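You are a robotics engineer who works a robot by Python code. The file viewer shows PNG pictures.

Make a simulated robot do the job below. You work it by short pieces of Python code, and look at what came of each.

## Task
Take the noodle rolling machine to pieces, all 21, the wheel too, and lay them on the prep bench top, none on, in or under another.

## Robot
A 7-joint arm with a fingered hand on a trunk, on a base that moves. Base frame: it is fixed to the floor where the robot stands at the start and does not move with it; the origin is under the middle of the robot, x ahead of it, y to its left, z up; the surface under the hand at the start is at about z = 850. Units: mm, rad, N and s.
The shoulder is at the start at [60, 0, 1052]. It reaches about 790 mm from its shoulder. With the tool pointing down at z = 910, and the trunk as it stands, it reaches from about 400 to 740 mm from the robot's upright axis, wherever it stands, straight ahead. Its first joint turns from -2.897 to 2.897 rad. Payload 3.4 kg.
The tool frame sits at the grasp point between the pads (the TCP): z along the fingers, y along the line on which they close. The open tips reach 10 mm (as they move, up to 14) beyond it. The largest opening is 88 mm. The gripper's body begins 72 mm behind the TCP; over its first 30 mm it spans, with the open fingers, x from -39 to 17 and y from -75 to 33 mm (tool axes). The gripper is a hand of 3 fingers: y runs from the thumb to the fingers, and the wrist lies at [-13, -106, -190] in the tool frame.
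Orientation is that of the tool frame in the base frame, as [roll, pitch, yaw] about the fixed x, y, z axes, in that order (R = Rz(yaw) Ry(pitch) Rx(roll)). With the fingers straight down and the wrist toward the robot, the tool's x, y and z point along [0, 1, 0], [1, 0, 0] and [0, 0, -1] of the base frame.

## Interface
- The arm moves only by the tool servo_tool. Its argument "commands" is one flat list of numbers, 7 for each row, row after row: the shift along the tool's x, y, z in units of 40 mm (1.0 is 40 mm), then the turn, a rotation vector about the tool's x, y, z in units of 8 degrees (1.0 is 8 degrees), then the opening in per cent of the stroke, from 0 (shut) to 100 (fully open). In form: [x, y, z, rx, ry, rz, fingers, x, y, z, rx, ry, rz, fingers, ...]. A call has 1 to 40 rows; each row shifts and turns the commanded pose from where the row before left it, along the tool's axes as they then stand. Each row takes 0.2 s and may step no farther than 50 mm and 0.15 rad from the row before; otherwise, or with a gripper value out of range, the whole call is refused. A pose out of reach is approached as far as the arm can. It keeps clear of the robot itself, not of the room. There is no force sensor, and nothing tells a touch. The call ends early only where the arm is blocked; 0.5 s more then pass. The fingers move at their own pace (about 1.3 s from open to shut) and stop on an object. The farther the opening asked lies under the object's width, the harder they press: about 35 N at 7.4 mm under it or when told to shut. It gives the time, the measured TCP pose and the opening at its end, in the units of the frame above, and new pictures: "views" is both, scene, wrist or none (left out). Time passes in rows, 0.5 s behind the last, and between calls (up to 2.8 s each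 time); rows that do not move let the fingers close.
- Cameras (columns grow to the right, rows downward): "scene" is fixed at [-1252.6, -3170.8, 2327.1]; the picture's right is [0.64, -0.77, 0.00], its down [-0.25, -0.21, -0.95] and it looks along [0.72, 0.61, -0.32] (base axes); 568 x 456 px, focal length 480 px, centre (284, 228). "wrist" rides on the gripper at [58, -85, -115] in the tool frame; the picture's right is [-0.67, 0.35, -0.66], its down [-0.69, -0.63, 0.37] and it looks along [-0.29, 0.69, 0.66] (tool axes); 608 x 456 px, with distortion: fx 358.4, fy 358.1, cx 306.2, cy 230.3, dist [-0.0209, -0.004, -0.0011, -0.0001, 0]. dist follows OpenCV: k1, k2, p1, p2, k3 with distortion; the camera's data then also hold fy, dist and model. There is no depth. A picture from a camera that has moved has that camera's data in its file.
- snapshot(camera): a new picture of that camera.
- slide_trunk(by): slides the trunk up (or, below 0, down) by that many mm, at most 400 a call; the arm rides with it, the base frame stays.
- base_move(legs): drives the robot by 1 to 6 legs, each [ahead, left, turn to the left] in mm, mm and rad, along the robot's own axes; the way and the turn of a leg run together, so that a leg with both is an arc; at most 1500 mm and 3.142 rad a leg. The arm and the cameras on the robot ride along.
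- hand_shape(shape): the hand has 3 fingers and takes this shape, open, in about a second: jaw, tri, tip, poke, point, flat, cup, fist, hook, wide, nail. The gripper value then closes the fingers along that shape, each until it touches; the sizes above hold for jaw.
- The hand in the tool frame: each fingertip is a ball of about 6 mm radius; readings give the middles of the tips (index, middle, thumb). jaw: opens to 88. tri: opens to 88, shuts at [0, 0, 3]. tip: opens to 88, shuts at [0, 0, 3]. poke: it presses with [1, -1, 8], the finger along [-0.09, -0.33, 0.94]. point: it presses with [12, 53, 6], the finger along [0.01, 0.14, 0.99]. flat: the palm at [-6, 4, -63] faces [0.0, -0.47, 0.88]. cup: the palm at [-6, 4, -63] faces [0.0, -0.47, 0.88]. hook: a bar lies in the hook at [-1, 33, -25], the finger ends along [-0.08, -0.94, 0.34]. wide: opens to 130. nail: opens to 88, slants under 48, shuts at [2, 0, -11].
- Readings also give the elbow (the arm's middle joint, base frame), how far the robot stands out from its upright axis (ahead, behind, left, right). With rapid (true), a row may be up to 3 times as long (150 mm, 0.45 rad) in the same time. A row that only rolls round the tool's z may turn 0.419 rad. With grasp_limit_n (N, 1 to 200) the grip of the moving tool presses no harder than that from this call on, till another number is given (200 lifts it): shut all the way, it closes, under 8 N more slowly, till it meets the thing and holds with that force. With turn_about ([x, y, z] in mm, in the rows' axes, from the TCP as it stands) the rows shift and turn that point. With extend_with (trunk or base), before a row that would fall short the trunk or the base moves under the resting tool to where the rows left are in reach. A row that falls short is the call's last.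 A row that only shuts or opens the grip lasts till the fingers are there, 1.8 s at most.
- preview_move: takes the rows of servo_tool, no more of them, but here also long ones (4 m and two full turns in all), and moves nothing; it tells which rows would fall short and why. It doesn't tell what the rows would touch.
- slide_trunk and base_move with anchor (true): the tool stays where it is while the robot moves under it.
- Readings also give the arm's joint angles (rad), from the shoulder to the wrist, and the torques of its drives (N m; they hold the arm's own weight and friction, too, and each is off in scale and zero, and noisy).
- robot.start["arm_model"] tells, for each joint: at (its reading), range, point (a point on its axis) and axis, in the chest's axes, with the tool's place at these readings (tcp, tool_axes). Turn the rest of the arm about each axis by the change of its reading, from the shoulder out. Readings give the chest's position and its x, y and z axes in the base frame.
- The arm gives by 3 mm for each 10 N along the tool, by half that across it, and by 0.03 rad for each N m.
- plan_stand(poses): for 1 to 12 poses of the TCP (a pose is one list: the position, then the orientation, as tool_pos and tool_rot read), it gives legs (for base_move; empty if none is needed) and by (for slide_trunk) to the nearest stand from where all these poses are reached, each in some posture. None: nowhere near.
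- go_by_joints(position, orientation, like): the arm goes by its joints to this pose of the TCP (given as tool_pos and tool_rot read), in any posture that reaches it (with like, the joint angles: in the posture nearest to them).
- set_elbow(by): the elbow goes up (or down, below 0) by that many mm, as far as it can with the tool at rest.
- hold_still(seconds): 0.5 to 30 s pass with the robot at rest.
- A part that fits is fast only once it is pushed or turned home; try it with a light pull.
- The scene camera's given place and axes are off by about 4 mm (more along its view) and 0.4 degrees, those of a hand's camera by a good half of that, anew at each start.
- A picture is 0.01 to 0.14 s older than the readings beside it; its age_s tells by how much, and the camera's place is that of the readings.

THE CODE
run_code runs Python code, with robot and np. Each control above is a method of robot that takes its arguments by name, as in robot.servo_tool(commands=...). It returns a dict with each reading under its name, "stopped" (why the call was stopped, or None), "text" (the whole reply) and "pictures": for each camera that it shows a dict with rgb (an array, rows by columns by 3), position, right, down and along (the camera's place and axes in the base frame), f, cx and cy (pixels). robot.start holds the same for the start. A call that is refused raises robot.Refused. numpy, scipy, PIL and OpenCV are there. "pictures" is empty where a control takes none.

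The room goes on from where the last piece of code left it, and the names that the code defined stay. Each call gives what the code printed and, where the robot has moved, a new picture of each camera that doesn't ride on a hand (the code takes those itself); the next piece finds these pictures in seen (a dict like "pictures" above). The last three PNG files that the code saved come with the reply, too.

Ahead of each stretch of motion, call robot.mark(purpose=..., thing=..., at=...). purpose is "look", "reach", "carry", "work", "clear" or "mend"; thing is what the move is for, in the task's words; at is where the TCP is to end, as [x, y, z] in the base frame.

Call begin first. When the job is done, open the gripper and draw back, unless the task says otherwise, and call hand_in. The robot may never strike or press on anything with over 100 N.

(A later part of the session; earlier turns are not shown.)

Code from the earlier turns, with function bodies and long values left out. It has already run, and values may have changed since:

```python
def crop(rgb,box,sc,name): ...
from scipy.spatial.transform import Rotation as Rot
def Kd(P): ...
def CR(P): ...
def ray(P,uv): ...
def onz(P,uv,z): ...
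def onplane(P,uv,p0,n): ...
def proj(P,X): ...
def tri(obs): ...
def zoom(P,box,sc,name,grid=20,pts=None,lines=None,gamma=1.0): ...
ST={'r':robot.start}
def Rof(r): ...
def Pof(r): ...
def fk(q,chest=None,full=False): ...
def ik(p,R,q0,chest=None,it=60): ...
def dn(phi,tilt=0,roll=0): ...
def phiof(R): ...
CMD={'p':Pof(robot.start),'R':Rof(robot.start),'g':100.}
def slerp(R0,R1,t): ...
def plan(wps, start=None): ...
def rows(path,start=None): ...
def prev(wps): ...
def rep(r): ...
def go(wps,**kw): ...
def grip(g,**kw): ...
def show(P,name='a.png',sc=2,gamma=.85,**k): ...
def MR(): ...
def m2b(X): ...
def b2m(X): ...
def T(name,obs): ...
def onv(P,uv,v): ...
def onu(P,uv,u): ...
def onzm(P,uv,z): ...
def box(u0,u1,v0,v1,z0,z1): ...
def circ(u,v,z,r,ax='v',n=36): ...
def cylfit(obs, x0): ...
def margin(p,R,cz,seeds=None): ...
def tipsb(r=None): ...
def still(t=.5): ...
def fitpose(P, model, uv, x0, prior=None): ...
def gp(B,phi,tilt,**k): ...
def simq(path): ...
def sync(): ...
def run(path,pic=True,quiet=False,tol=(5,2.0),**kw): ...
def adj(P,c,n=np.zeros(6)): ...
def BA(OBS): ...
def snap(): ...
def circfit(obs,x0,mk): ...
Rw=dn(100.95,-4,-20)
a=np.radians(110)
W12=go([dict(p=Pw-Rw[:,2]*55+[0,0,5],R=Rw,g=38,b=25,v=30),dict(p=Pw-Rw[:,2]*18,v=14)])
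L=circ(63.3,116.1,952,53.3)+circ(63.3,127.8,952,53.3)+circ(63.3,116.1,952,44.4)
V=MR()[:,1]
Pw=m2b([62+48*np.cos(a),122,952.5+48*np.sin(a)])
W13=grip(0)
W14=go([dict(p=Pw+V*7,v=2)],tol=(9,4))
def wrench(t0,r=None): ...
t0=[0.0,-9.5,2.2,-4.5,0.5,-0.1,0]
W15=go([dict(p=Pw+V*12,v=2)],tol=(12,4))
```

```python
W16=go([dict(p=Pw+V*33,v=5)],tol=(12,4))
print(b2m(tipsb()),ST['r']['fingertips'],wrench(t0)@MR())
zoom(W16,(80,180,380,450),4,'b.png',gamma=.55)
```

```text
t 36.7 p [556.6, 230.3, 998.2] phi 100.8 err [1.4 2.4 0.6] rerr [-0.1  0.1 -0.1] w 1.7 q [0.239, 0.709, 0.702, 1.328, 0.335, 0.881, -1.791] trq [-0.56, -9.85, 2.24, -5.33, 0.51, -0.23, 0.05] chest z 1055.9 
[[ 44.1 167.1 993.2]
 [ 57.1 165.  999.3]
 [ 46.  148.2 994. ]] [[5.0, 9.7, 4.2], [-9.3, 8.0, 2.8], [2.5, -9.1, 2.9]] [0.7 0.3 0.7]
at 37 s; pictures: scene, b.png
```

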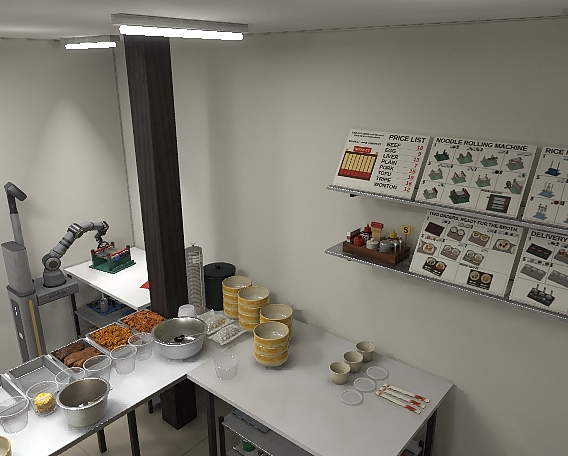

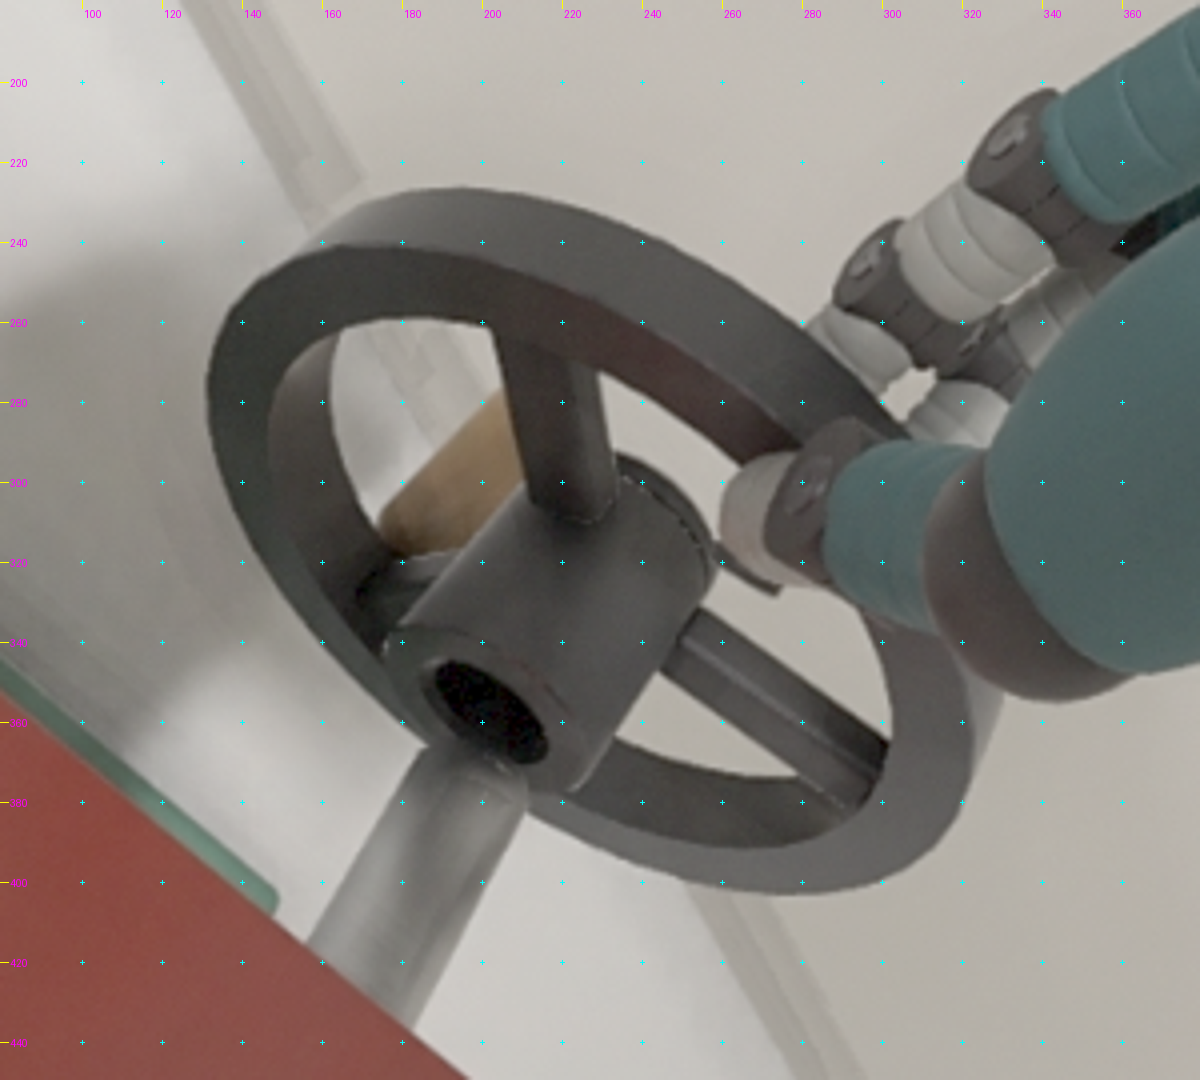

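```python
def wheelgeo(x):
    R=Rot.from_rotvec([x[3],0,x[4]]).as_matrix();return np.array(x[:3]),R   # axis = R[:,1]; centre of inner face; tool frame
def wcirc(P,x,k,n=120):
    c,R=wheelgeo(x);t=np.linspace(0,2*np.pi,n+1)
    r,y={'i':(53.3,0),'o':(53.3,11.7),'ii':(44.4,0),'h':(14.5,-15.6),'b':(7.3,-15.6),'oi':(44.4,11.7)}[k]
    return (np.c_[r*np.cos(t),y+0*t,r*np.sin(t)]@R.T+c)@P['tR'].T+P['tp']
ob=[(W16,uv,'i') for uv in [(131,280),(170,241.3),(200,246),(240,261),(322,365),(280,403),(220,385),(170,349),(140,315)]]+[(W16,uv,'o') for uv in [(195,226),(240,238),(280,261)]]+[(W16,uv,'ii') for uv in [(185,259),(146,285),(270,391),(302,365)]]+[(W16,uv,'b') for uv in [(188,349),(216,367),(210,352),(195,363)]]
xh,e=circfit(ob,[0,-6,46,0,0],lambda x,k:wcirc(W16,x,k));print(xh,np.degrees(xh[3:]),e)
c,R=wheelgeo(xh);print('centre',b2m(W16['tR']@c+W16['tp']),'axis',np.round((W16['tR']@R[:,1])@MR(),2).tolist())
print('shaft end',onzm(W16,(197,374),953))
zoom(W16,(80,180,380,450),4,'b.png',gamma=.55,lines=[wcirc(W16,xh,k) for k in ('i','o','ii','h','b')])
```

```text
[ 1.  -9.  46.9  0.1  0.1] [3.7 6. ] [0.2 0.4 0.9 0.3 0.4 1.1 1.  1.2 1.7 1.  0.2 0.6 0.2 0.5 0.1 1.7 0.1 1.7 1.7 1.7]
centre [ 62.3 151.1 953.2] axis [0.12, 0.99, 0.04]
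shaft end [ 62.7 128.3 953. ]
at 37 s; pictures: b.png
```

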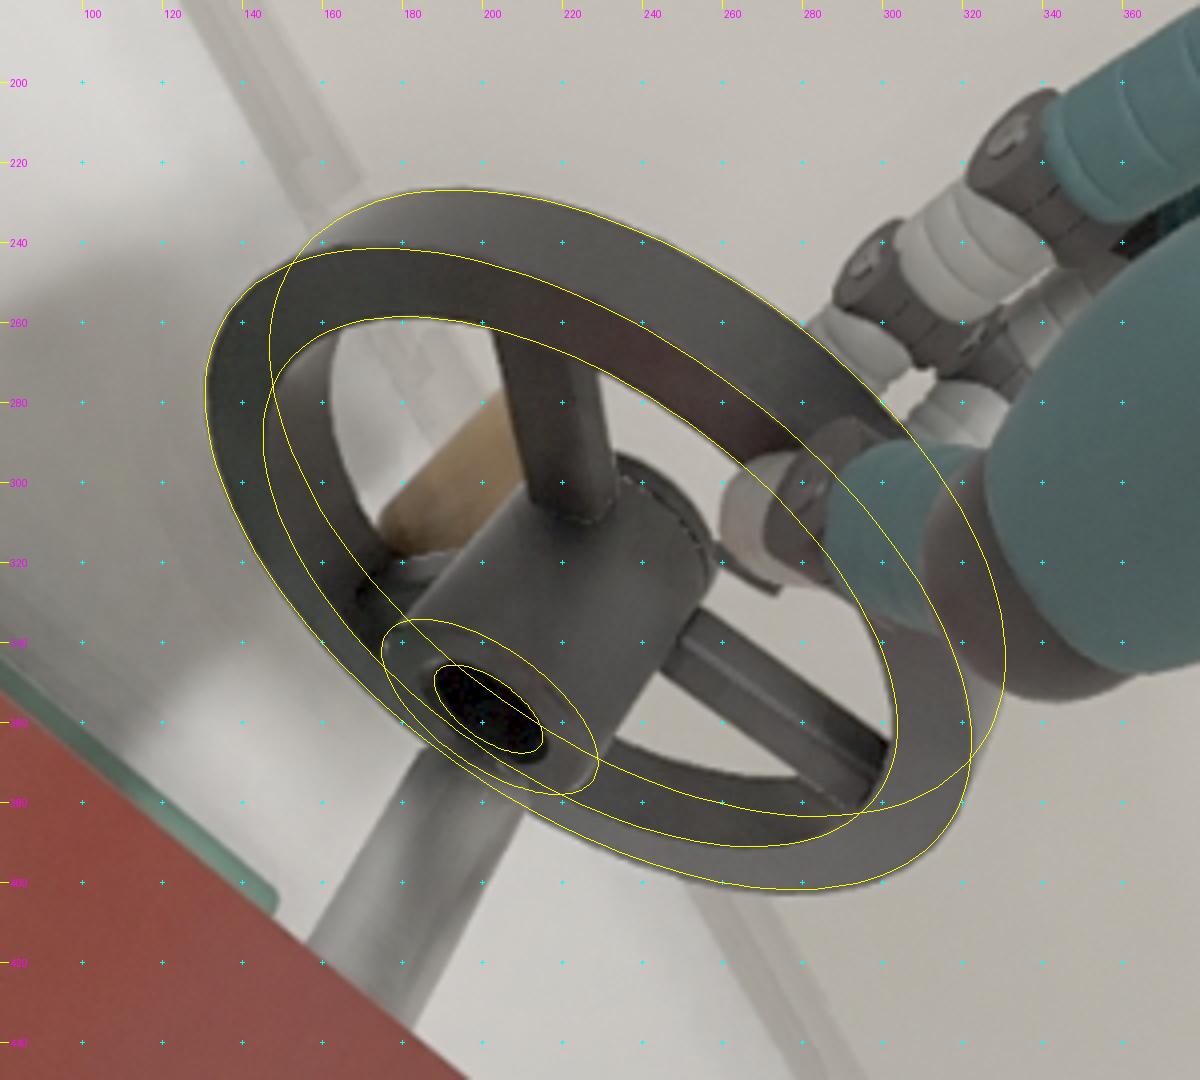

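```python
cw,Rwh=wheelgeo(xh)
def wheel_low(p,R):
    t=np.linspace(0,2*np.pi,73);o={}
    for k,(r,y) in {'rim':(53.3,0),'hub':(14.5,-15.6)}.items():
        X=(np.c_[r*np.cos(t),y+0*t,r*np.sin(t)]@Rwh.T+cw)@R.T+p;o[k]=X[X[:,2].argmin()]
    return o
Rf=dn(90,-50)@Rot.from_rotvec([0,0,np.radians(-5)]).as_matrix()
p0=CMD['p'].copy()
wps=[dict(p=p0+[-8,0,45],v=18,b=20),dict(p=[480,215,1110],R=dn(98,-8,-12),v=32,b=60,w=.09),dict(p=[375,60,1060],R=dn(92,-28,-3),v=34,b=70,w=.09),dict(p=[350,-25,935],R=Rf,v=24,w=.09)]
print(prev(wps+[dict(p=[350,-27,893])]));pa=plan(wps);Q=simq(pa)
for (p,R,g),q in list(zip(pa,Q))[::2]:
    pts=fk(q[:7],full=True)[2]
    print(p,'low',b2m(wheel_low(p,R)['rim']),'wrist',pts[5],b2m(pts[5]),'elb',pts[3],np.round(q,2).tolist())
print(wheel_low(np.array([350,-25,935]),Rf))
```

```text
every row is in reach
fingertips at the last pose, as now bent (base frame): [[345.0, -17.0, 897.0], [360.0, -17.0, 898.0], [349.0, -29.0, 884.0]]
[ 552.1  227.9 1015.1] low [ 57.5 152.1 916.9] wrist [ 522.6  101.7 1190. ] [ -10.5   37.2 1190. ] elb [ 241.7  -24.  1244.7] [0.25, 0.67, 0.71, 1.34, 0.35, 0.91, -1.78, 0.0]
[ 534.1  225.4 1055.7] low [ 36.8 154.3 957.1] wrist [ 508.7   97.8 1230.2] [ -24.8   36.1 1230.2] elb [ 222.6  -23.8 1261.4] [0.29, 0.57, 0.73, 1.34, 0.38, 0.99, -1.71, 0.01]
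[ 487.9  210.6 1095.2] low [-11.2 153.  995.6] wrist [ 476.6   75.9 1265.9] [ -60.5   20.7 1265.9] elb [ 183.   -29.2 1286.6] [0.43, 0.4, 0.8, 1.46, 0.52, 1.11, -1.67, 0.01]
[ 444.5  162.7 1093.1] low [-68.6 125.9 993.8] wrist [ 443.3   10.7 1249. ] [-105.5  -37.  1249. ] elb [ 139.1  -34.3 1304.4] [0.71, 0.23, 0.84, 1.71, 0.79, 1.23, -1.87, 0.0]
[ 408.3  109.1 1075.6] low [-113.2   91.4  978.4] wrist [ 413.2  -59.9 1212.8] [-148.5 -100.6 1212.8] elb [ 117.5  -33.9 1310.3] [0.92, 0.15, 0.8, 1.9, 0.94, 1.4, -2.08, 0.0]
[ 380.6   62.3 1048.6] low [-146.4   62.1  955.3] wrist [ 390.2 -122.4 1163.4] [-182.9 -157.6 1163.4] elb [ 120.4  -55.2 1305.9] [1.03, 0.2, 0.72, 2.0, 0.94, 1.51, -2.25, 0.03]
[ 365.7   27.9 1012.2] low [-167.2   42.7  924.3] wrist [ 379.4 -169.6 1102.9] [-202.6 -201.9 1102.9] elb [ 137.2  -98.7 1287.1] [1.08, 0.39, 0.66, 2.02, 0.87, 1.56, -2.4, 0.01]
[357.7   1.3 973.7] low [-179.1   28.1  892.2] wrist [ 375.4 -205.1 1040.4] [-213.2 -236.  1040.4] elb [ 155.9 -143.7 1254.1] [1.1, 0.6, 0.59, 1.96, 0.78, 1.59, -2.5, 0.01]
[350. -25. 935.] low [-191.    13.   861.1] wrist [ 371.9 -237.5  977.1] [-222.8 -267.1  977.1] elb [ 171.2 -181.6 1210. ] [1.1, 0.83, 0.52, 1.85, 0.69, 1.66, -2.58, 0.01]
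{'rim': array([349.9,  43.6, 861.1]), 'hub': array([349.5,   4.8, 876.6])}
at 37 s; pictures: scene
```

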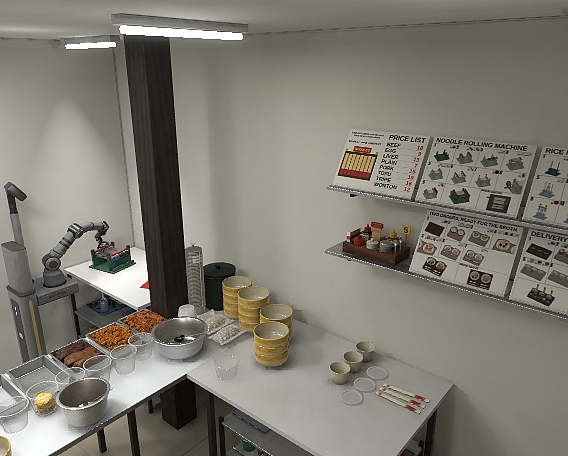

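```python
BOX={'base':(-120,120,-134,134,850,868),'Lw':(-109,109,74,97,850,989),'Rw':(-109,109,-97,-74,850,989),'roll':(-82,87,-112,104,928,977),'shaft':(55,71,97,129,944,960),'slot':(-106,106,-131,-115,850,896)}
for k,(u,v) in {'A':(-96.8,84.8),'B':(96.8,84.8),'C':(-96.8,-84.8),'D':(96.8,-84.8)}.items(): BOX[k]=(u-16,u+16,v-16,v+16,985,1004)
def clear(X,skip=()):
    M=b2m(X);best=(999,'')
    for k,b in BOX.items():
        if k in skip: continue
        lo=np.array(b[::2]);hi=np.array(b[1::2]);d=np.linalg.norm(np.maximum(0,np.maximum(lo-M,M-hi)),axis=1).min();best=min(best,(round(d),k))
    return min(best,(round(297-X[:,1].max()),'wall'))
t=np.linspace(0,2*np.pi,37)
WC=np.vstack([np.c_[r*np.cos(t),y+0*t,r*np.sin(t)] for r,y in [(53.3,0),(53.3,12),(14.5,-15.6)]]+[[[0,55,48],[-15,55,45],[15,55,45]]])@Rwh.T+cw
HAND=np.array([[0,-20,3],[0,20,3],[0,45,-30],[0,-50,-35],[20,-60,-70],[-30,-60,-70],[0,-75,-85],[75,-100,-115],[58,-70,-100],[75,-70,-115],[17,33,-80],[-39,33,-80],[-58,-106,-190],[32,-106,-190],[-13,-142,-163]],float)
wps=[dict(p=p0+[-10,0,35],v=18,b=20),dict(p=[355,205,1085],R=dn(95,-10,-8),v=32,b=70,w=.09),dict(p=[342,50,1020],R=dn(90,-32,-2),v=34,b=60,w=.09),dict(p=[350,-25,933],R=Rf,v=24,w=.09)]
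pa=plan(wps);print(prev(wps))
cl=[(clear(WC@R.T+p),clear(HAND@R.T+p)) for p,R,g in pa];print(cl)
if min(c[0][0] for c in cl[3:])>=12 and min(c[1][0] for c in cl[3:])>=12:
    robot.mark(purpose='carry',thing='wheel',at=[350,-27,894])
    W17=run(pa)
    show(W17,lines=[wcirc(W17,xh,k) for k in ('i','o','h')])
```

```text
every row is in reach
fingertips at the last pose, as now bent (base frame): [[345.0, -15.0, 937.0], [360.0, -15.0, 938.0], [350.0, -27.0, 924.0]]
[((5, 'shaft'), (29, 'wall')), ((14, 'wall'), (30, 'wall')), ((17, 'wall'), (33, 'wall')), ((20, 'wall'), (37, 'wall')), ((23, 'wall'), (41, 'wall')), ((26, 'wall'), (45, 'wall')), ((33, 'wall'), (55, 'wall')), ((39, 'A'), (78, 'A')), ((14, 'A'), (77, 'A')), ((6, 'A'), (76, 'A')), ((15, 'A'), (80, 'A')), ((31, 'A'), (82, 'A')), ((46, 'Lw'), (77, 'C')), ((53, 'Lw'), (74, 'C')), ((46, 'base'), (77, 'C')), ((37, 'base'), (67, 'C')), ((31, 'base'), (64, 'C'))]
at 37 s; pictures: scene
```

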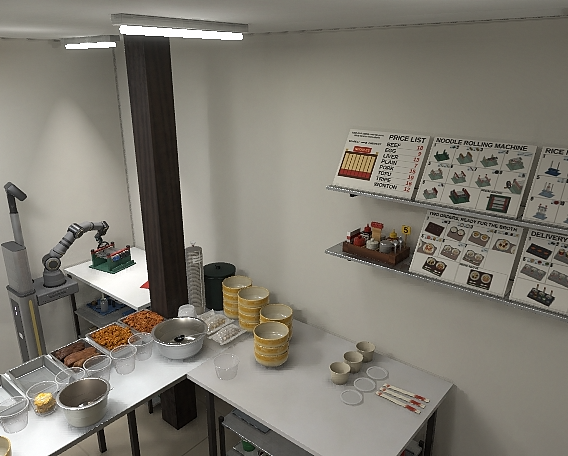

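```python
wps=[dict(p=p0+[-8,1,45],v=18,b=20),dict(p=[345,205,1120],R=dn(95,-10,-8),v=32,b=70,w=.09),dict(p=[340,50,1035],R=dn(90,-32,-2),v=34,b=60,w=.09),dict(p=[350,-25,933],R=Rf,v=24,w=.09)]
pa=plan(wps);pv=prev(wps);print(pv)
cl=[(clear(WC@R.T+p),clear(HAND@R.T+p)) for p,R,g in pa];print([c[0] for c in cl])
if 'every row' in pv and min(c[0][0] for c in cl[3:])>=15 and min(c[1][0] for c in cl[3:])>=12:
    robot.mark(purpose='carry',thing='wheel',at=[350,-27,894])
    W17=run(pa)
    show(W17,lines=[wcirc(W17,xh,k) for k in ('i','o','h')])
```

```text
every row is in reach
fingertips at the last pose, as now bent (base frame): [[345.0, -15.0, 937.0], [360.0, -15.0, 938.0], [349.0, -27.0, 924.0]]
[(5, 'shaft'), (13, 'wall'), (14, 'wall'), (17, 'wall'), (20, 'wall'), (23, 'wall'), (26, 'wall'), (31, 'wall'), (46, 'wall'), (33, 'A'), (17, 'A'), (18, 'A'), (24, 'A'), (39, 'A'), (52, 'Lw'), (55, 'Lw'), (48, 'base'), (38, 'base'), (31, 'base')]
t 41.8 p [350.3, -22.9, 934.6] phi 97.0 err [0.3 2.1 1.6] rerr [-0.1  0.3 -0.4] w 1.8 q [0.946, 0.778, 0.344, 1.861, 0.789, 1.717, -2.66] trq [0.1, -8.87, 1.25, -2.53, 0.45, 0.52, 0.02] chest z 1056.9
at 42 s; pictures: scene, a.png
```

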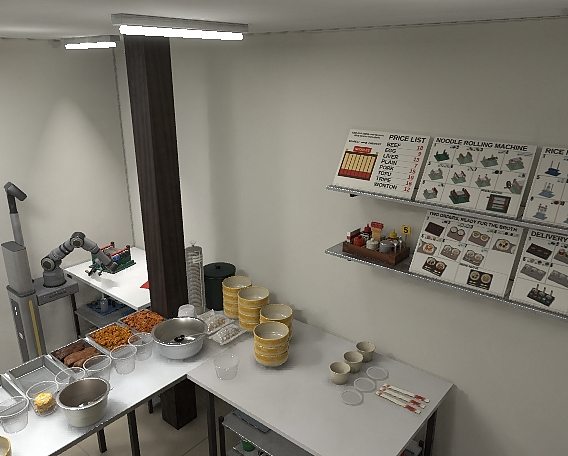

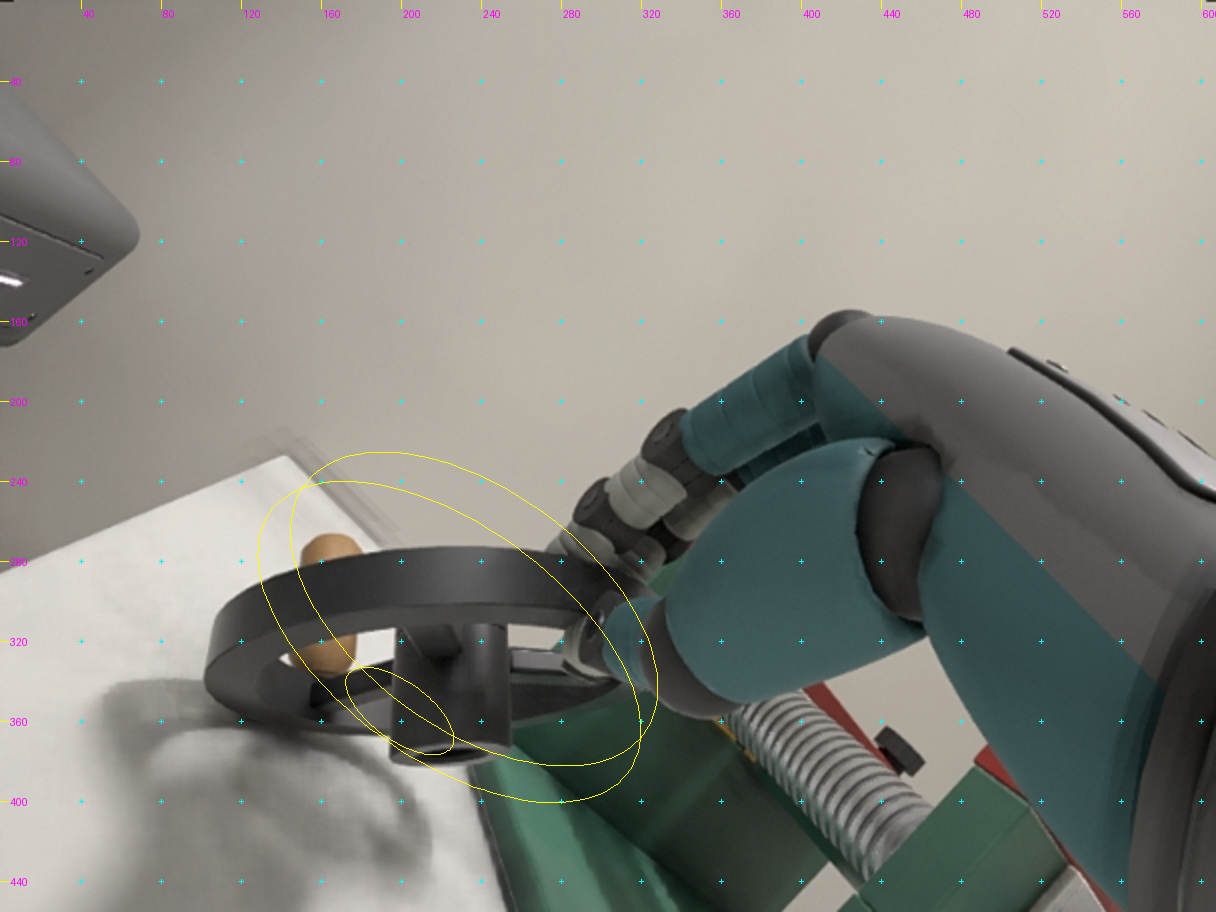

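```python
zoom(W17,(80,240,360,400),4.3,'a.png',gamma=.55,grid=10)
ob=[(W17,uv,'o') for uv in [(150,279),(220,272.5),(270,275.5)]]+[(W17,uv,'i') for uv in [(102,338),(160,308),(220,301),(280,303),(150,364),(190,367)]]+[(W17,uv,'h') for uv in [(194,378),(255,373),(225,382.5)]]
xh2,e=circfit(ob,[1,-9,47,0,-.4],lambda x,k:wcirc(W17,x,k));print(xh2,np.degrees(xh2[3:]),e)
cw,Rwh=wheelgeo(xh2);print('centre',W17['tR']@cw+W17['tp'],'axis',np.round((W17['tR']@Rwh[:,1]),2).tolist());print(wheel_low(W17['tp'],W17['tR']));print(ST['r']['fingertips'],tipsb())
zoom(W17,(80,240,360,400),4.3,'b.png',gamma=.55,lines=[wcirc(W17,xh2,k) for k in ('i','o','ii','h','b')])
print(ST['r']['text'])
```

```text
[ -4.6 -12.3  44.8   0.1  -0.5] [  6.4 -28.9] [2.  0.8 0.7 0.1 1.  0.2 0.9 0.9 0.3 1.4 0.4 0.5]
centre [356.    3.7 896.7] axis [-0.55, 0.62, 0.56]
{'rim': array([335.5,  25.7, 852.7]), 'hub': array([359. ,   0. , 875.9])}
[[5.1, 5.4, 3.4], [-7.5, 12.5, 3.1], [-9.1, -7.1, 0.5]] [[344.8 -17.1 936.2]
 [356.8 -12.1 942.6]
 [359.9 -26.6 929.4]]
time_s: 41.8
tool_pos: [350.3, -22.9, 934.6]
tool_rot: [2.272, 0.062, -3.093]
width: 1.8
shape: jaw
fingertips: [[5.1, 5.4, 3.4], [-7.5, 12.5, 3.1], [-9.1, -7.1, 0.5]]
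joint angles: [0.946, 0.778, 0.344, 1.861, 0.789, 1.717, -2.66]
joint torques: [0.1, -8.87, 1.25, -2.53, 0.45, 0.52, 0.02]
elbow: [189.7, -160.6, 1218.8]
joints allow a turn about the tool's z of: [5.585, -1.745]
trunk travel left (down, up): [-529.0, 61.0]
robot x, y, heading: [-0.7, 0.4, 0.001]
stands out: [421.0, 245.0, 237.0, 275.0]
chest position: [-0.3, 0.6, 1056.9]
chest axes: [[1.0, 0.0, 0.0003], [0.0, 1.0, -0.0001], [-0.0003, 0.0001, 1.0]]
at 42 s; pictures: a.png, b.png
```

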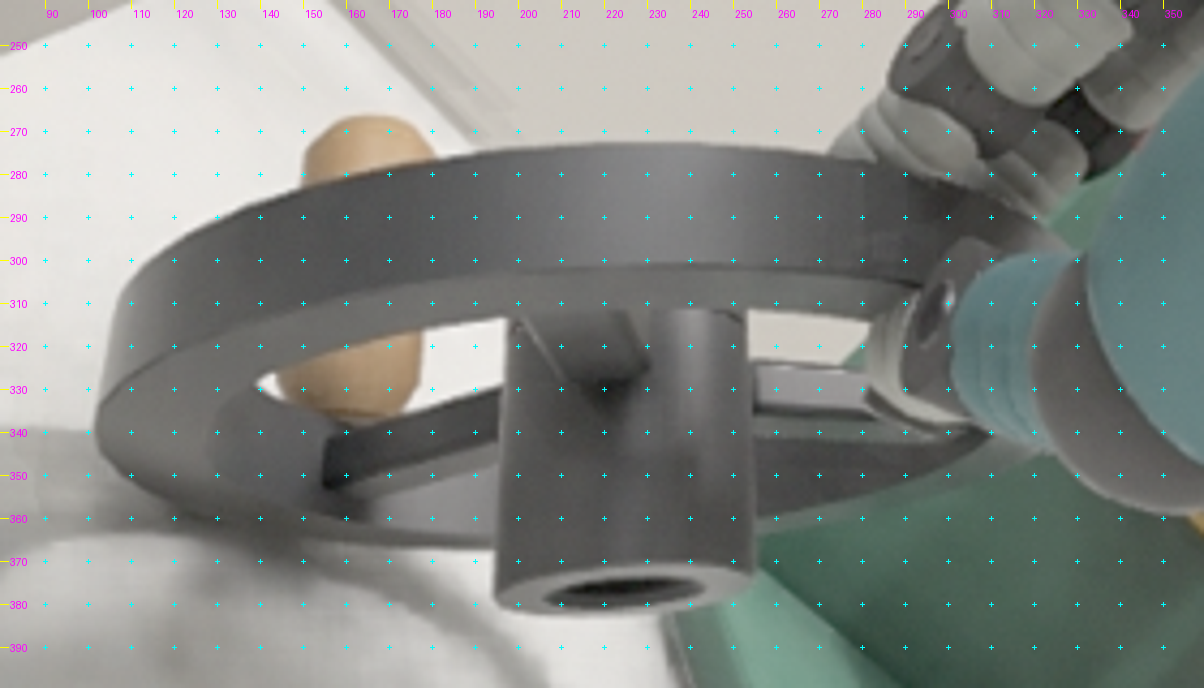

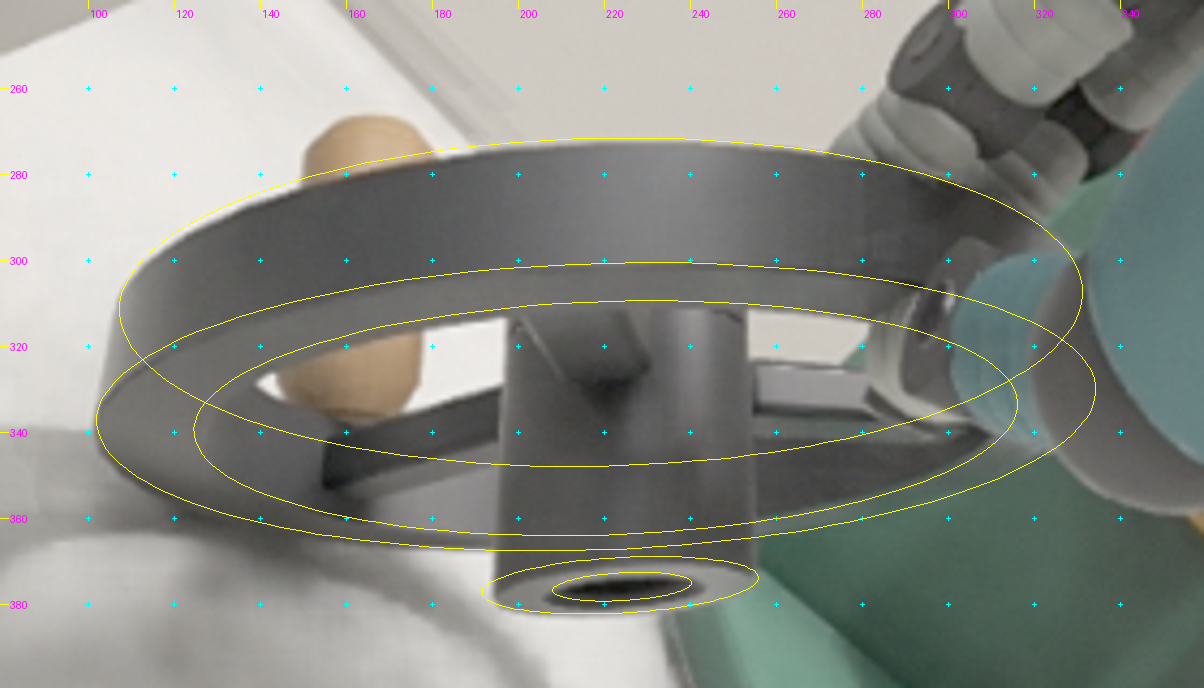

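```python
W18=go([dict(p=[355,-37,917],v=7,b=8),dict(p=[358,-46,896],v=6)],grasp_limit_n=15)
print(ST['r']['fingertips'],tipsb())
zoom(W18,(0,160,400,456),3,'a.png',gamma=.6,grid=20)
```

```text
t 43.9 p [358.9, -44.4, 896.5] phi 97.5 err [0.9 1.6 0.5] rerr [ 0.2  0.2 -0.1] w 3.3 q [0.937, 0.941, 0.311, 1.712, 0.731, 1.731, -2.679] trq [0.05, -10.26, 0.93, -1.96, 0.26, 0.4, 0.06] chest z 1056.9 
[[2.7, 8.7, 4.2], [-8.5, 6.3, 0.4], [1.7, -10.9, 2.4]] [[355.5 -35.8 900.3]
 [366.8 -39.6 901.6]
 [358.1 -49.6 886.5]]
at 44 s; pictures: scene, a.png
```

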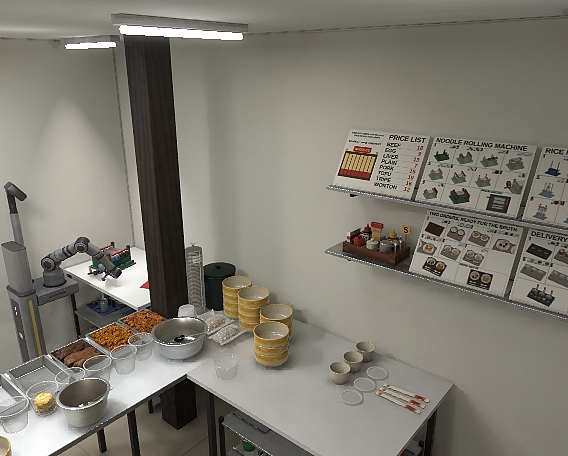

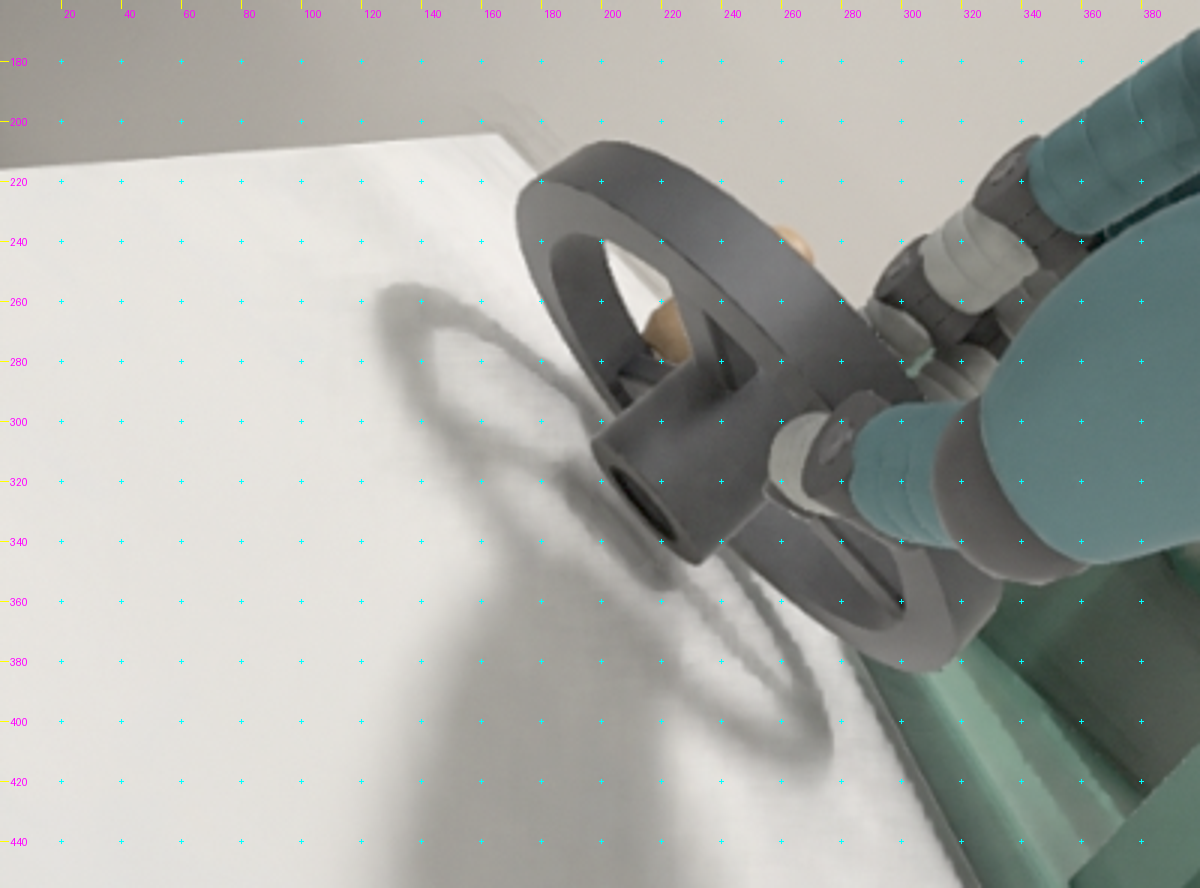

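```python
ob=[(W18,uv,'o') for uv in [(203,206.5),(240,223),(280,259),(333,357)]]+[(W18,uv,'i') for uv in [(171.5,232),(183,220),(220,239),(255,273),(186,275),(308,383),(270,364)]]+[(W18,uv,'h') for uv in [(197,306),(231,348)]]+[(W18,uv,'ii') for uv in [(183,247),(193,237),(298,369)]]
xh3,e=circfit(ob,[1,-2,47,-.2,0],lambda x,k:wcirc(W18,x,k));print(xh3,np.degrees(xh3[3:]),e)
cw,Rwh=wheelgeo(xh3);print('centre',W18['tR']@cw+W18['tp'],'axis',np.round((W18['tR']@Rwh[:,1]),2).tolist());print(wheel_low(W18['tp'],W18['tR']))
```

```text
[ 1.4  8.  44.7 -0.3  0.2] [-17.5  11.3] [0.8 0.1 0.6 0.2 0.3 0.8 0.7 1.1 2.1 0.2 0.6 1.1 0.2 0.8 0.5 0.5]
centre [356.8  -5.  873.9] axis [0.11, 0.38, 0.92]
{'rim': array([370.7,  42. , 853. ]), 'hub': array([358.8,   1.9, 853.9])}
at 44 s; pictures: none, as the robot has not moved
```

```python
go([dict(p=[358,-47,887],v=4)],pic=False)
robot.mark(purpose='clear',thing='wheel',at=[360,-75,905])
pa=[(CMD['p']+[0,-.5*k,.7*k],CMD['R'],g) for k,g in enumerate([10,18,24,30,36,42,42])]
W19=run(pa)
print(ST['r']['fingertips'],tipsb())
zoom(W19,(0,160,400,456),3,'a.png',gamma=.6,grid=20)
```

```text
t 45.0 p [359.4, -46.0, 887.3] phi 97.5 err [1.4 1.  0.3] rerr [0.1 0.3 0. ] w 3.2 q [0.932, 0.97, 0.305, 1.693, 0.724, 1.723, -2.686] trq [-0.39, -9.24, 1.09, -2.26, 0.37, 0.38, -0.02] chest z 1056.9 
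t 48.7 p [358.9, -47.6, 890.0] phi 97.6 err [ 0.9  2.4 -1.2] rerr [0.  0.2 0.1] w 34.6 q [0.988, 0.972, 0.368, 1.695, 0.688, 1.707, -2.651] trq [0.32, -9.18, 1.55, -2.08, 0.35, 0.52, 0.06] chest z 1054.4 
[[5.2, 23.4, 4.1], [-9.0, 24.2, 3.0], [-0.1, -25.2, 3.1]] [[351.7 -29.8 904.9]
 [365.8 -29.3 907.1]
 [361.1 -61.3 868.8]]
at 49 s; pictures: scene, a.png
```

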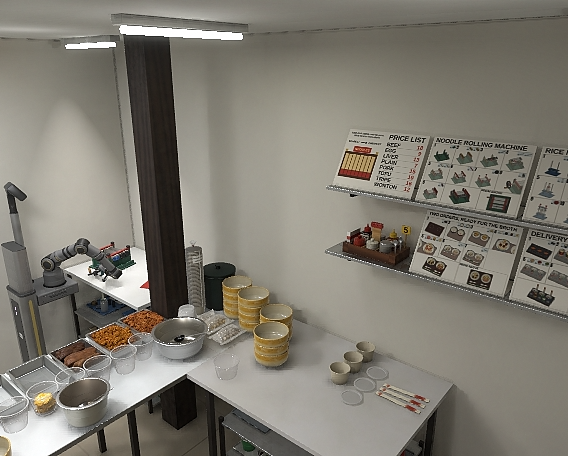

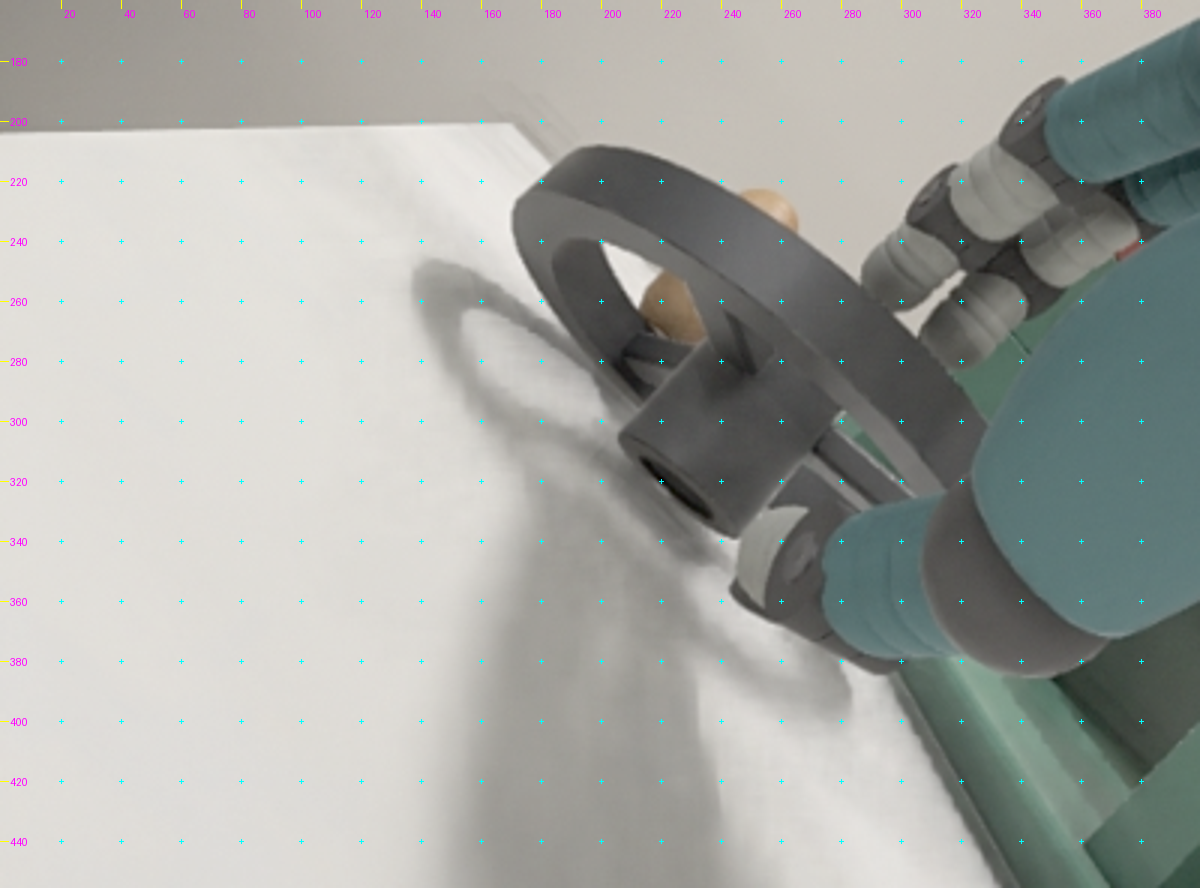

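```python
NUT={'A':np.array([428.6,131.9]),'B':np.array([618.4,168.8]),'C':np.array([461.1,-34.4]),'D':np.array([651.4,2.2])}
def turn_wps(xy,z0,z1,ph0,ph1,g=None,w=.3,tilt=0):
    n=int(np.ceil(abs(ph1-ph0)/60));o=[]
    for k in range(1,n+1):
        d=dict(p=[xy[0],xy[1],z0+(z1-z0)*k/n],R=dn(ph0+(ph1-ph0)*k/n,tilt),w=w)
        if g is not None:d['g']=g
        o.append(d)
    return o
def prevpts(lst):
    return robot.preview_move(commands=rows([(np.array(p,float),R,50) for p,R in lst]))['text']
for k in 'CDAB':
    xy=NUT[k]
    pre=[([360,-90,930],dn(90,-40)),([400,-90,1060],dn(50,-10)),([xy[0],xy[1],1050],dn(0)),([xy[0],xy[1],1000],dn(0))]
    for sg in (-1,1):
        phs=[sg*a for a in range(10,181,10)]
        tx=prevpts(pre+[([xy[0],xy[1],1000],dn(p)) for p in phs])
        print(k,sg,tx[:330].replace('\n',' | '))
```

```text
C -1 every row is in reach | fingertips at the last pose, as now bent (base frame): [[438.0, -38.0, 995.0], [438.0, -24.0, 996.0], [487.0, -33.0, 996.0]]
C 1 every row is in reach | fingertips at the last pose, as now bent (base frame): [[438.0, -38.0, 995.0], [438.0, -24.0, 996.0], [487.0, -33.0, 996.0]]
D -1 would fall short: row 12, 13, 14, 15, 16, 17, 18, 19, 20, 21, 22 (row 12: the arm is stretched; short by 3.0 mm and 0.105 rad; no clear posture reaches the last pose from here; it does with the base 200.0 mm ahead and 0.0 to the left; with extend_with the robot looks for a place from which the rows are in reach) | fingertips at th
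D 1 would fall short: row 11, 12, 13, 14, 15, 16, 17, 18, 19, 20, 21, 22 (row 11: the arm is stretched; short by 1.0 mm and 0.157 rad; no clear posture reaches the last pose from here; it does with the base 200.0 mm ahead and 0.0 to the left; with extend_with the robot looks for a place from which the rows are in reach) | fingertips a
A -1 would fall short: row 22 (row 22: joint 6, 7 at its end (1 is at the shoulder); short by 2.0 mm and 0.192 rad; another posture of the arm reaches the last pose; with extend_with the robot looks for a place from which the rows are in reach) | fingertips at the last pose, as now bent (base frame): [[406.0, 129.0, 995.0], [406.0, 143
A 1 every row is in reach | fingertips at the last pose, as now bent (base frame): [[406.0, 129.0, 995.0], [406.0, 143.0, 996.0], [455.0, 134.0, 996.0]]
B -1 would fall short: row 11, 12, 13, 14, 15, 16, 17, 18, 19, 20, 21, 22 (row 11: the arm is stretched; short by 1.0 mm and 0.157 rad; no clear posture reaches the last pose from here; it does with the base 200.0 mm ahead and 0.0 to the left; with extend_with the robot looks for a place from which the rows are in reach) | fingertips a
B 1 would fall short: row 13, 14, 15, 16, 17, 18, 19, 20, 21, 22 (row 13: the arm is stretched; short by 1.0 mm and 0.157 rad; no clear posture reaches the last pose from here; it does with the base 200.0 mm ahead and 0.0 to the left; with extend_with the robot looks for a place from which the rows are in reach) | fingertips at the la
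at 49 s; pictures: scene
```

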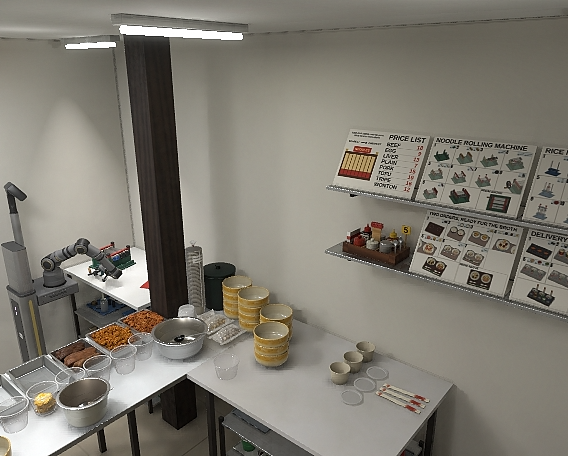

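```python
xy=NUT['C']
robot.mark(purpose='reach',thing='front right nut',at=[xy[0],xy[1],1000])
wps=[dict(p=[360,-80,908],v=12,b=12,g=45),dict(p=[375,-105,1000],R=dn(75,-25),v=28,b=40,w=.14,g=50),dict(p=[440,-55,1050],R=dn(-10),w=.14,b=25,g=58),dict(p=[xy[0],xy[1],1025],R=dn(-120),w=.14)]
pa=plan(wps);print(len(pa),prev(wps)[:100]);cl=[clear(HAND@R.T+p) for p,R,g in pa];print(min(cl))
W20=run(pa)
def nutlines(xy,z=1003,r=15):
    t=np.linspace(0,2*np.pi,37);return [np.c_[xy[0]+rr*np.cos(t),xy[1]+rr*np.sin(t),zz+0*t] for rr,zz in ((r,z),(4,z))]
show(W20,lines=nutlines(xy),pts=tipsb())
```

```text
31 every row is in reach
fingertips at the last pose, as now bent (base frame): [[454.0, -56.0, 1020.0]
(18, 'C')
t 55.9 p [461.3, -32.4, 1024.6] phi -120.0 err [ 0.2  2.  -0.4] rerr [-0.   0.1  0. ] w 51.3 q [2.15, -1.164, 1.491, 1.435, 0.524, 1.696, 1.522] trq [-0.29, 8.61, -6.05, -1.32, -0.45, -0.16, -0.04] chest z 1056.7
at 56 s; pictures: scene, a.png
```

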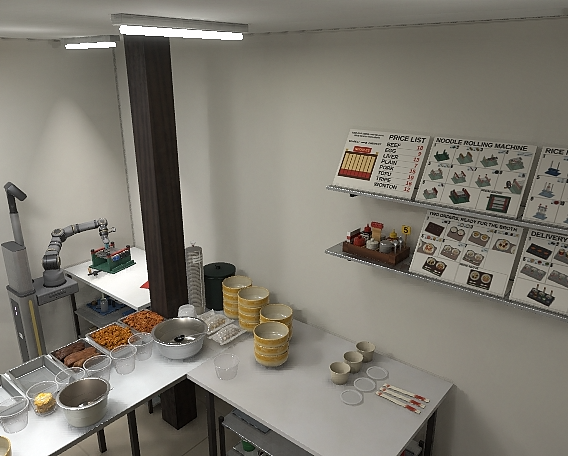

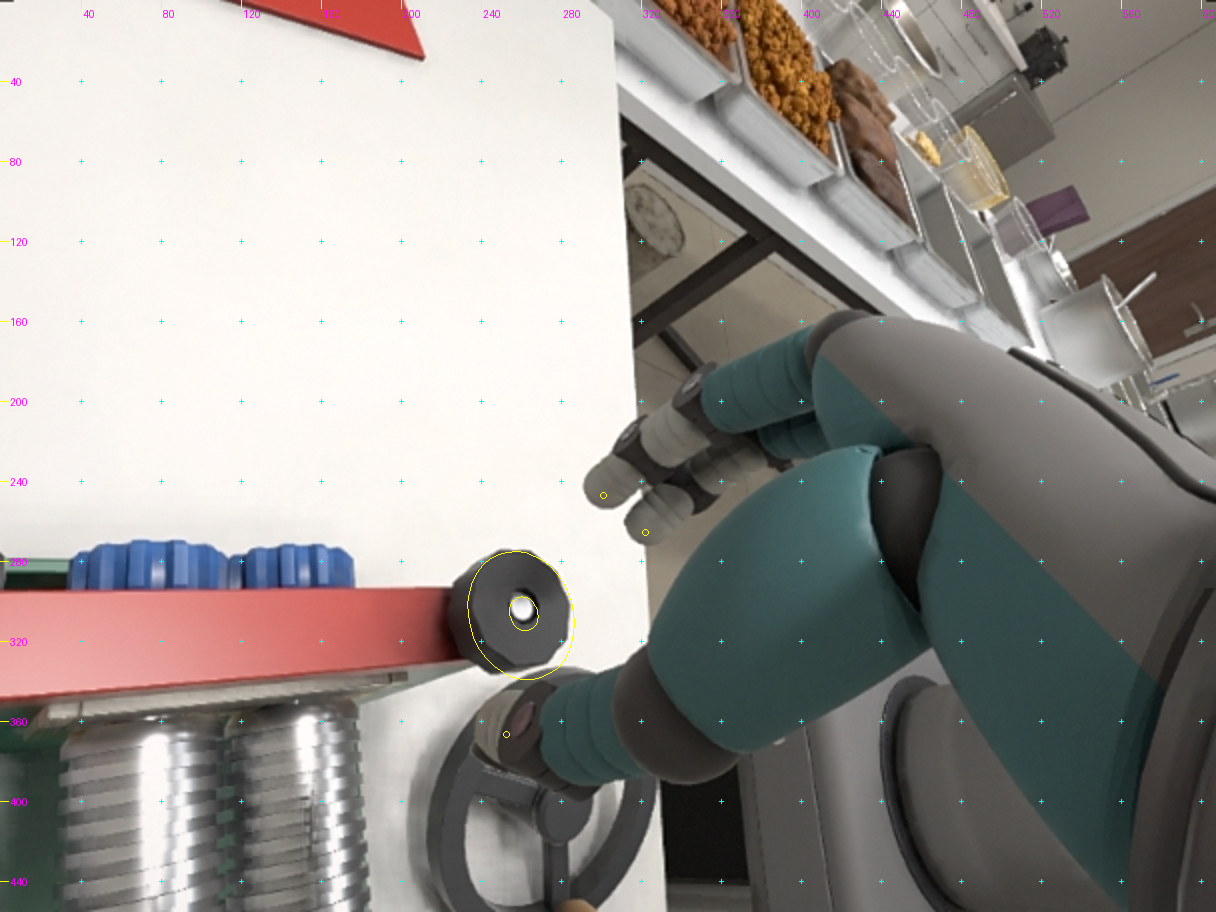

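```python
print(ST['r']['elbow'],onz(W20,(261,303.5),1003),onz(W20,(210,30),854),onz(W20,(305,17),850),onz(W20,(332,450),850))
CMD['p']=CMD['p']+[.7,1.9,-.4]
NUT['C']=np.array([460.8,-34.9]);xy=NUT['C']
go([dict(p=[xy[0],xy[1],999.5],g=50,v=9)],pic=False)
W21=grip(0,grasp_limit_n=20)
print(ST['r']['fingertips'],tipsb())
robot.mark(purpose='work',thing='front right nut: unscrew',at=[xy[0],xy[1],1001])
W22=go(turn_wps(xy,999.5,1000.3,-120,-60,w=.14))
print(ST['r']['fingertips'],tipsb(),ST['r']['elbow'])
zoom(W21,(190,200,380,390),4.5,'a.png',gamma=.6,lines=nutlines(xy,r=14))
zoom(W22,(190,200,380,390),4.5,'b.png',gamma=.6,lines=nutlines(xy,r=14))
```

```text
[221.1, 178.1, 1162.2] [ 461.4  -35.7 1003. ] [ 448.1 -428.   854. ] [ 274.9 -639.3  850. ] [270.7  43.8 850. ]
t 57.0 p [461.7, -35.6, 999.6] phi -120.0 err [ 0.9 -0.7  0.1] rerr [-0.   0.1  0. ] w 43.1 q [2.14, -1.196, 1.522, 1.492, 0.552, 1.639, 1.532] trq [-0.07, 8.3, -5.78, -1.27, -0.41, -0.16, 0.04] chest z 1056.7 
t 58.7 p [461.4, -36.0, 999.6] phi -119.9 err [ 0.6 -1.1  0.1] rerr [-0.   0.1  0.1] w 19.0 q [2.136, -1.196, 1.52, 1.494, 0.55, 1.637, 1.532] trq [-0.96, 8.41, -5.7, -1.58, -0.19, 0.15, -0.02] chest z 1056.7 
[[4.6, 13.7, 4.1], [-9.4, 12.3, 3.3], [-0.7, -19.2, 3.1]] [[458.6 -50.2 995.5]
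 [447.1 -42.  996.3]
 [470.4 -19.  996.5]]
t 60.8 p [461.3, -36.0, 999.7] phi -60.4 err [ 0.5 -1.1 -0.6] rerr [-0.3  0.1 -0.4] w 16.4 q [1.71, -0.873, 1.45, 2.012, 0.483, 0.833, 0.686] trq [-1.13, 5.57, -4.91, -2.85, -0.12, 0.02, -0.09] chest z 1056.7 
[[7.3, 14.4, 4.0], [-9.4, 12.3, 3.3], [-1.5, -17.7, 2.2]] [[474.7 -44.9 995.7]
 [459.2 -51.4 996.5]
 [451.3 -21.4 997.4]] [119.6, 190.6, 1228.9]
at 61 s; pictures: scene, a.png, b.png
```

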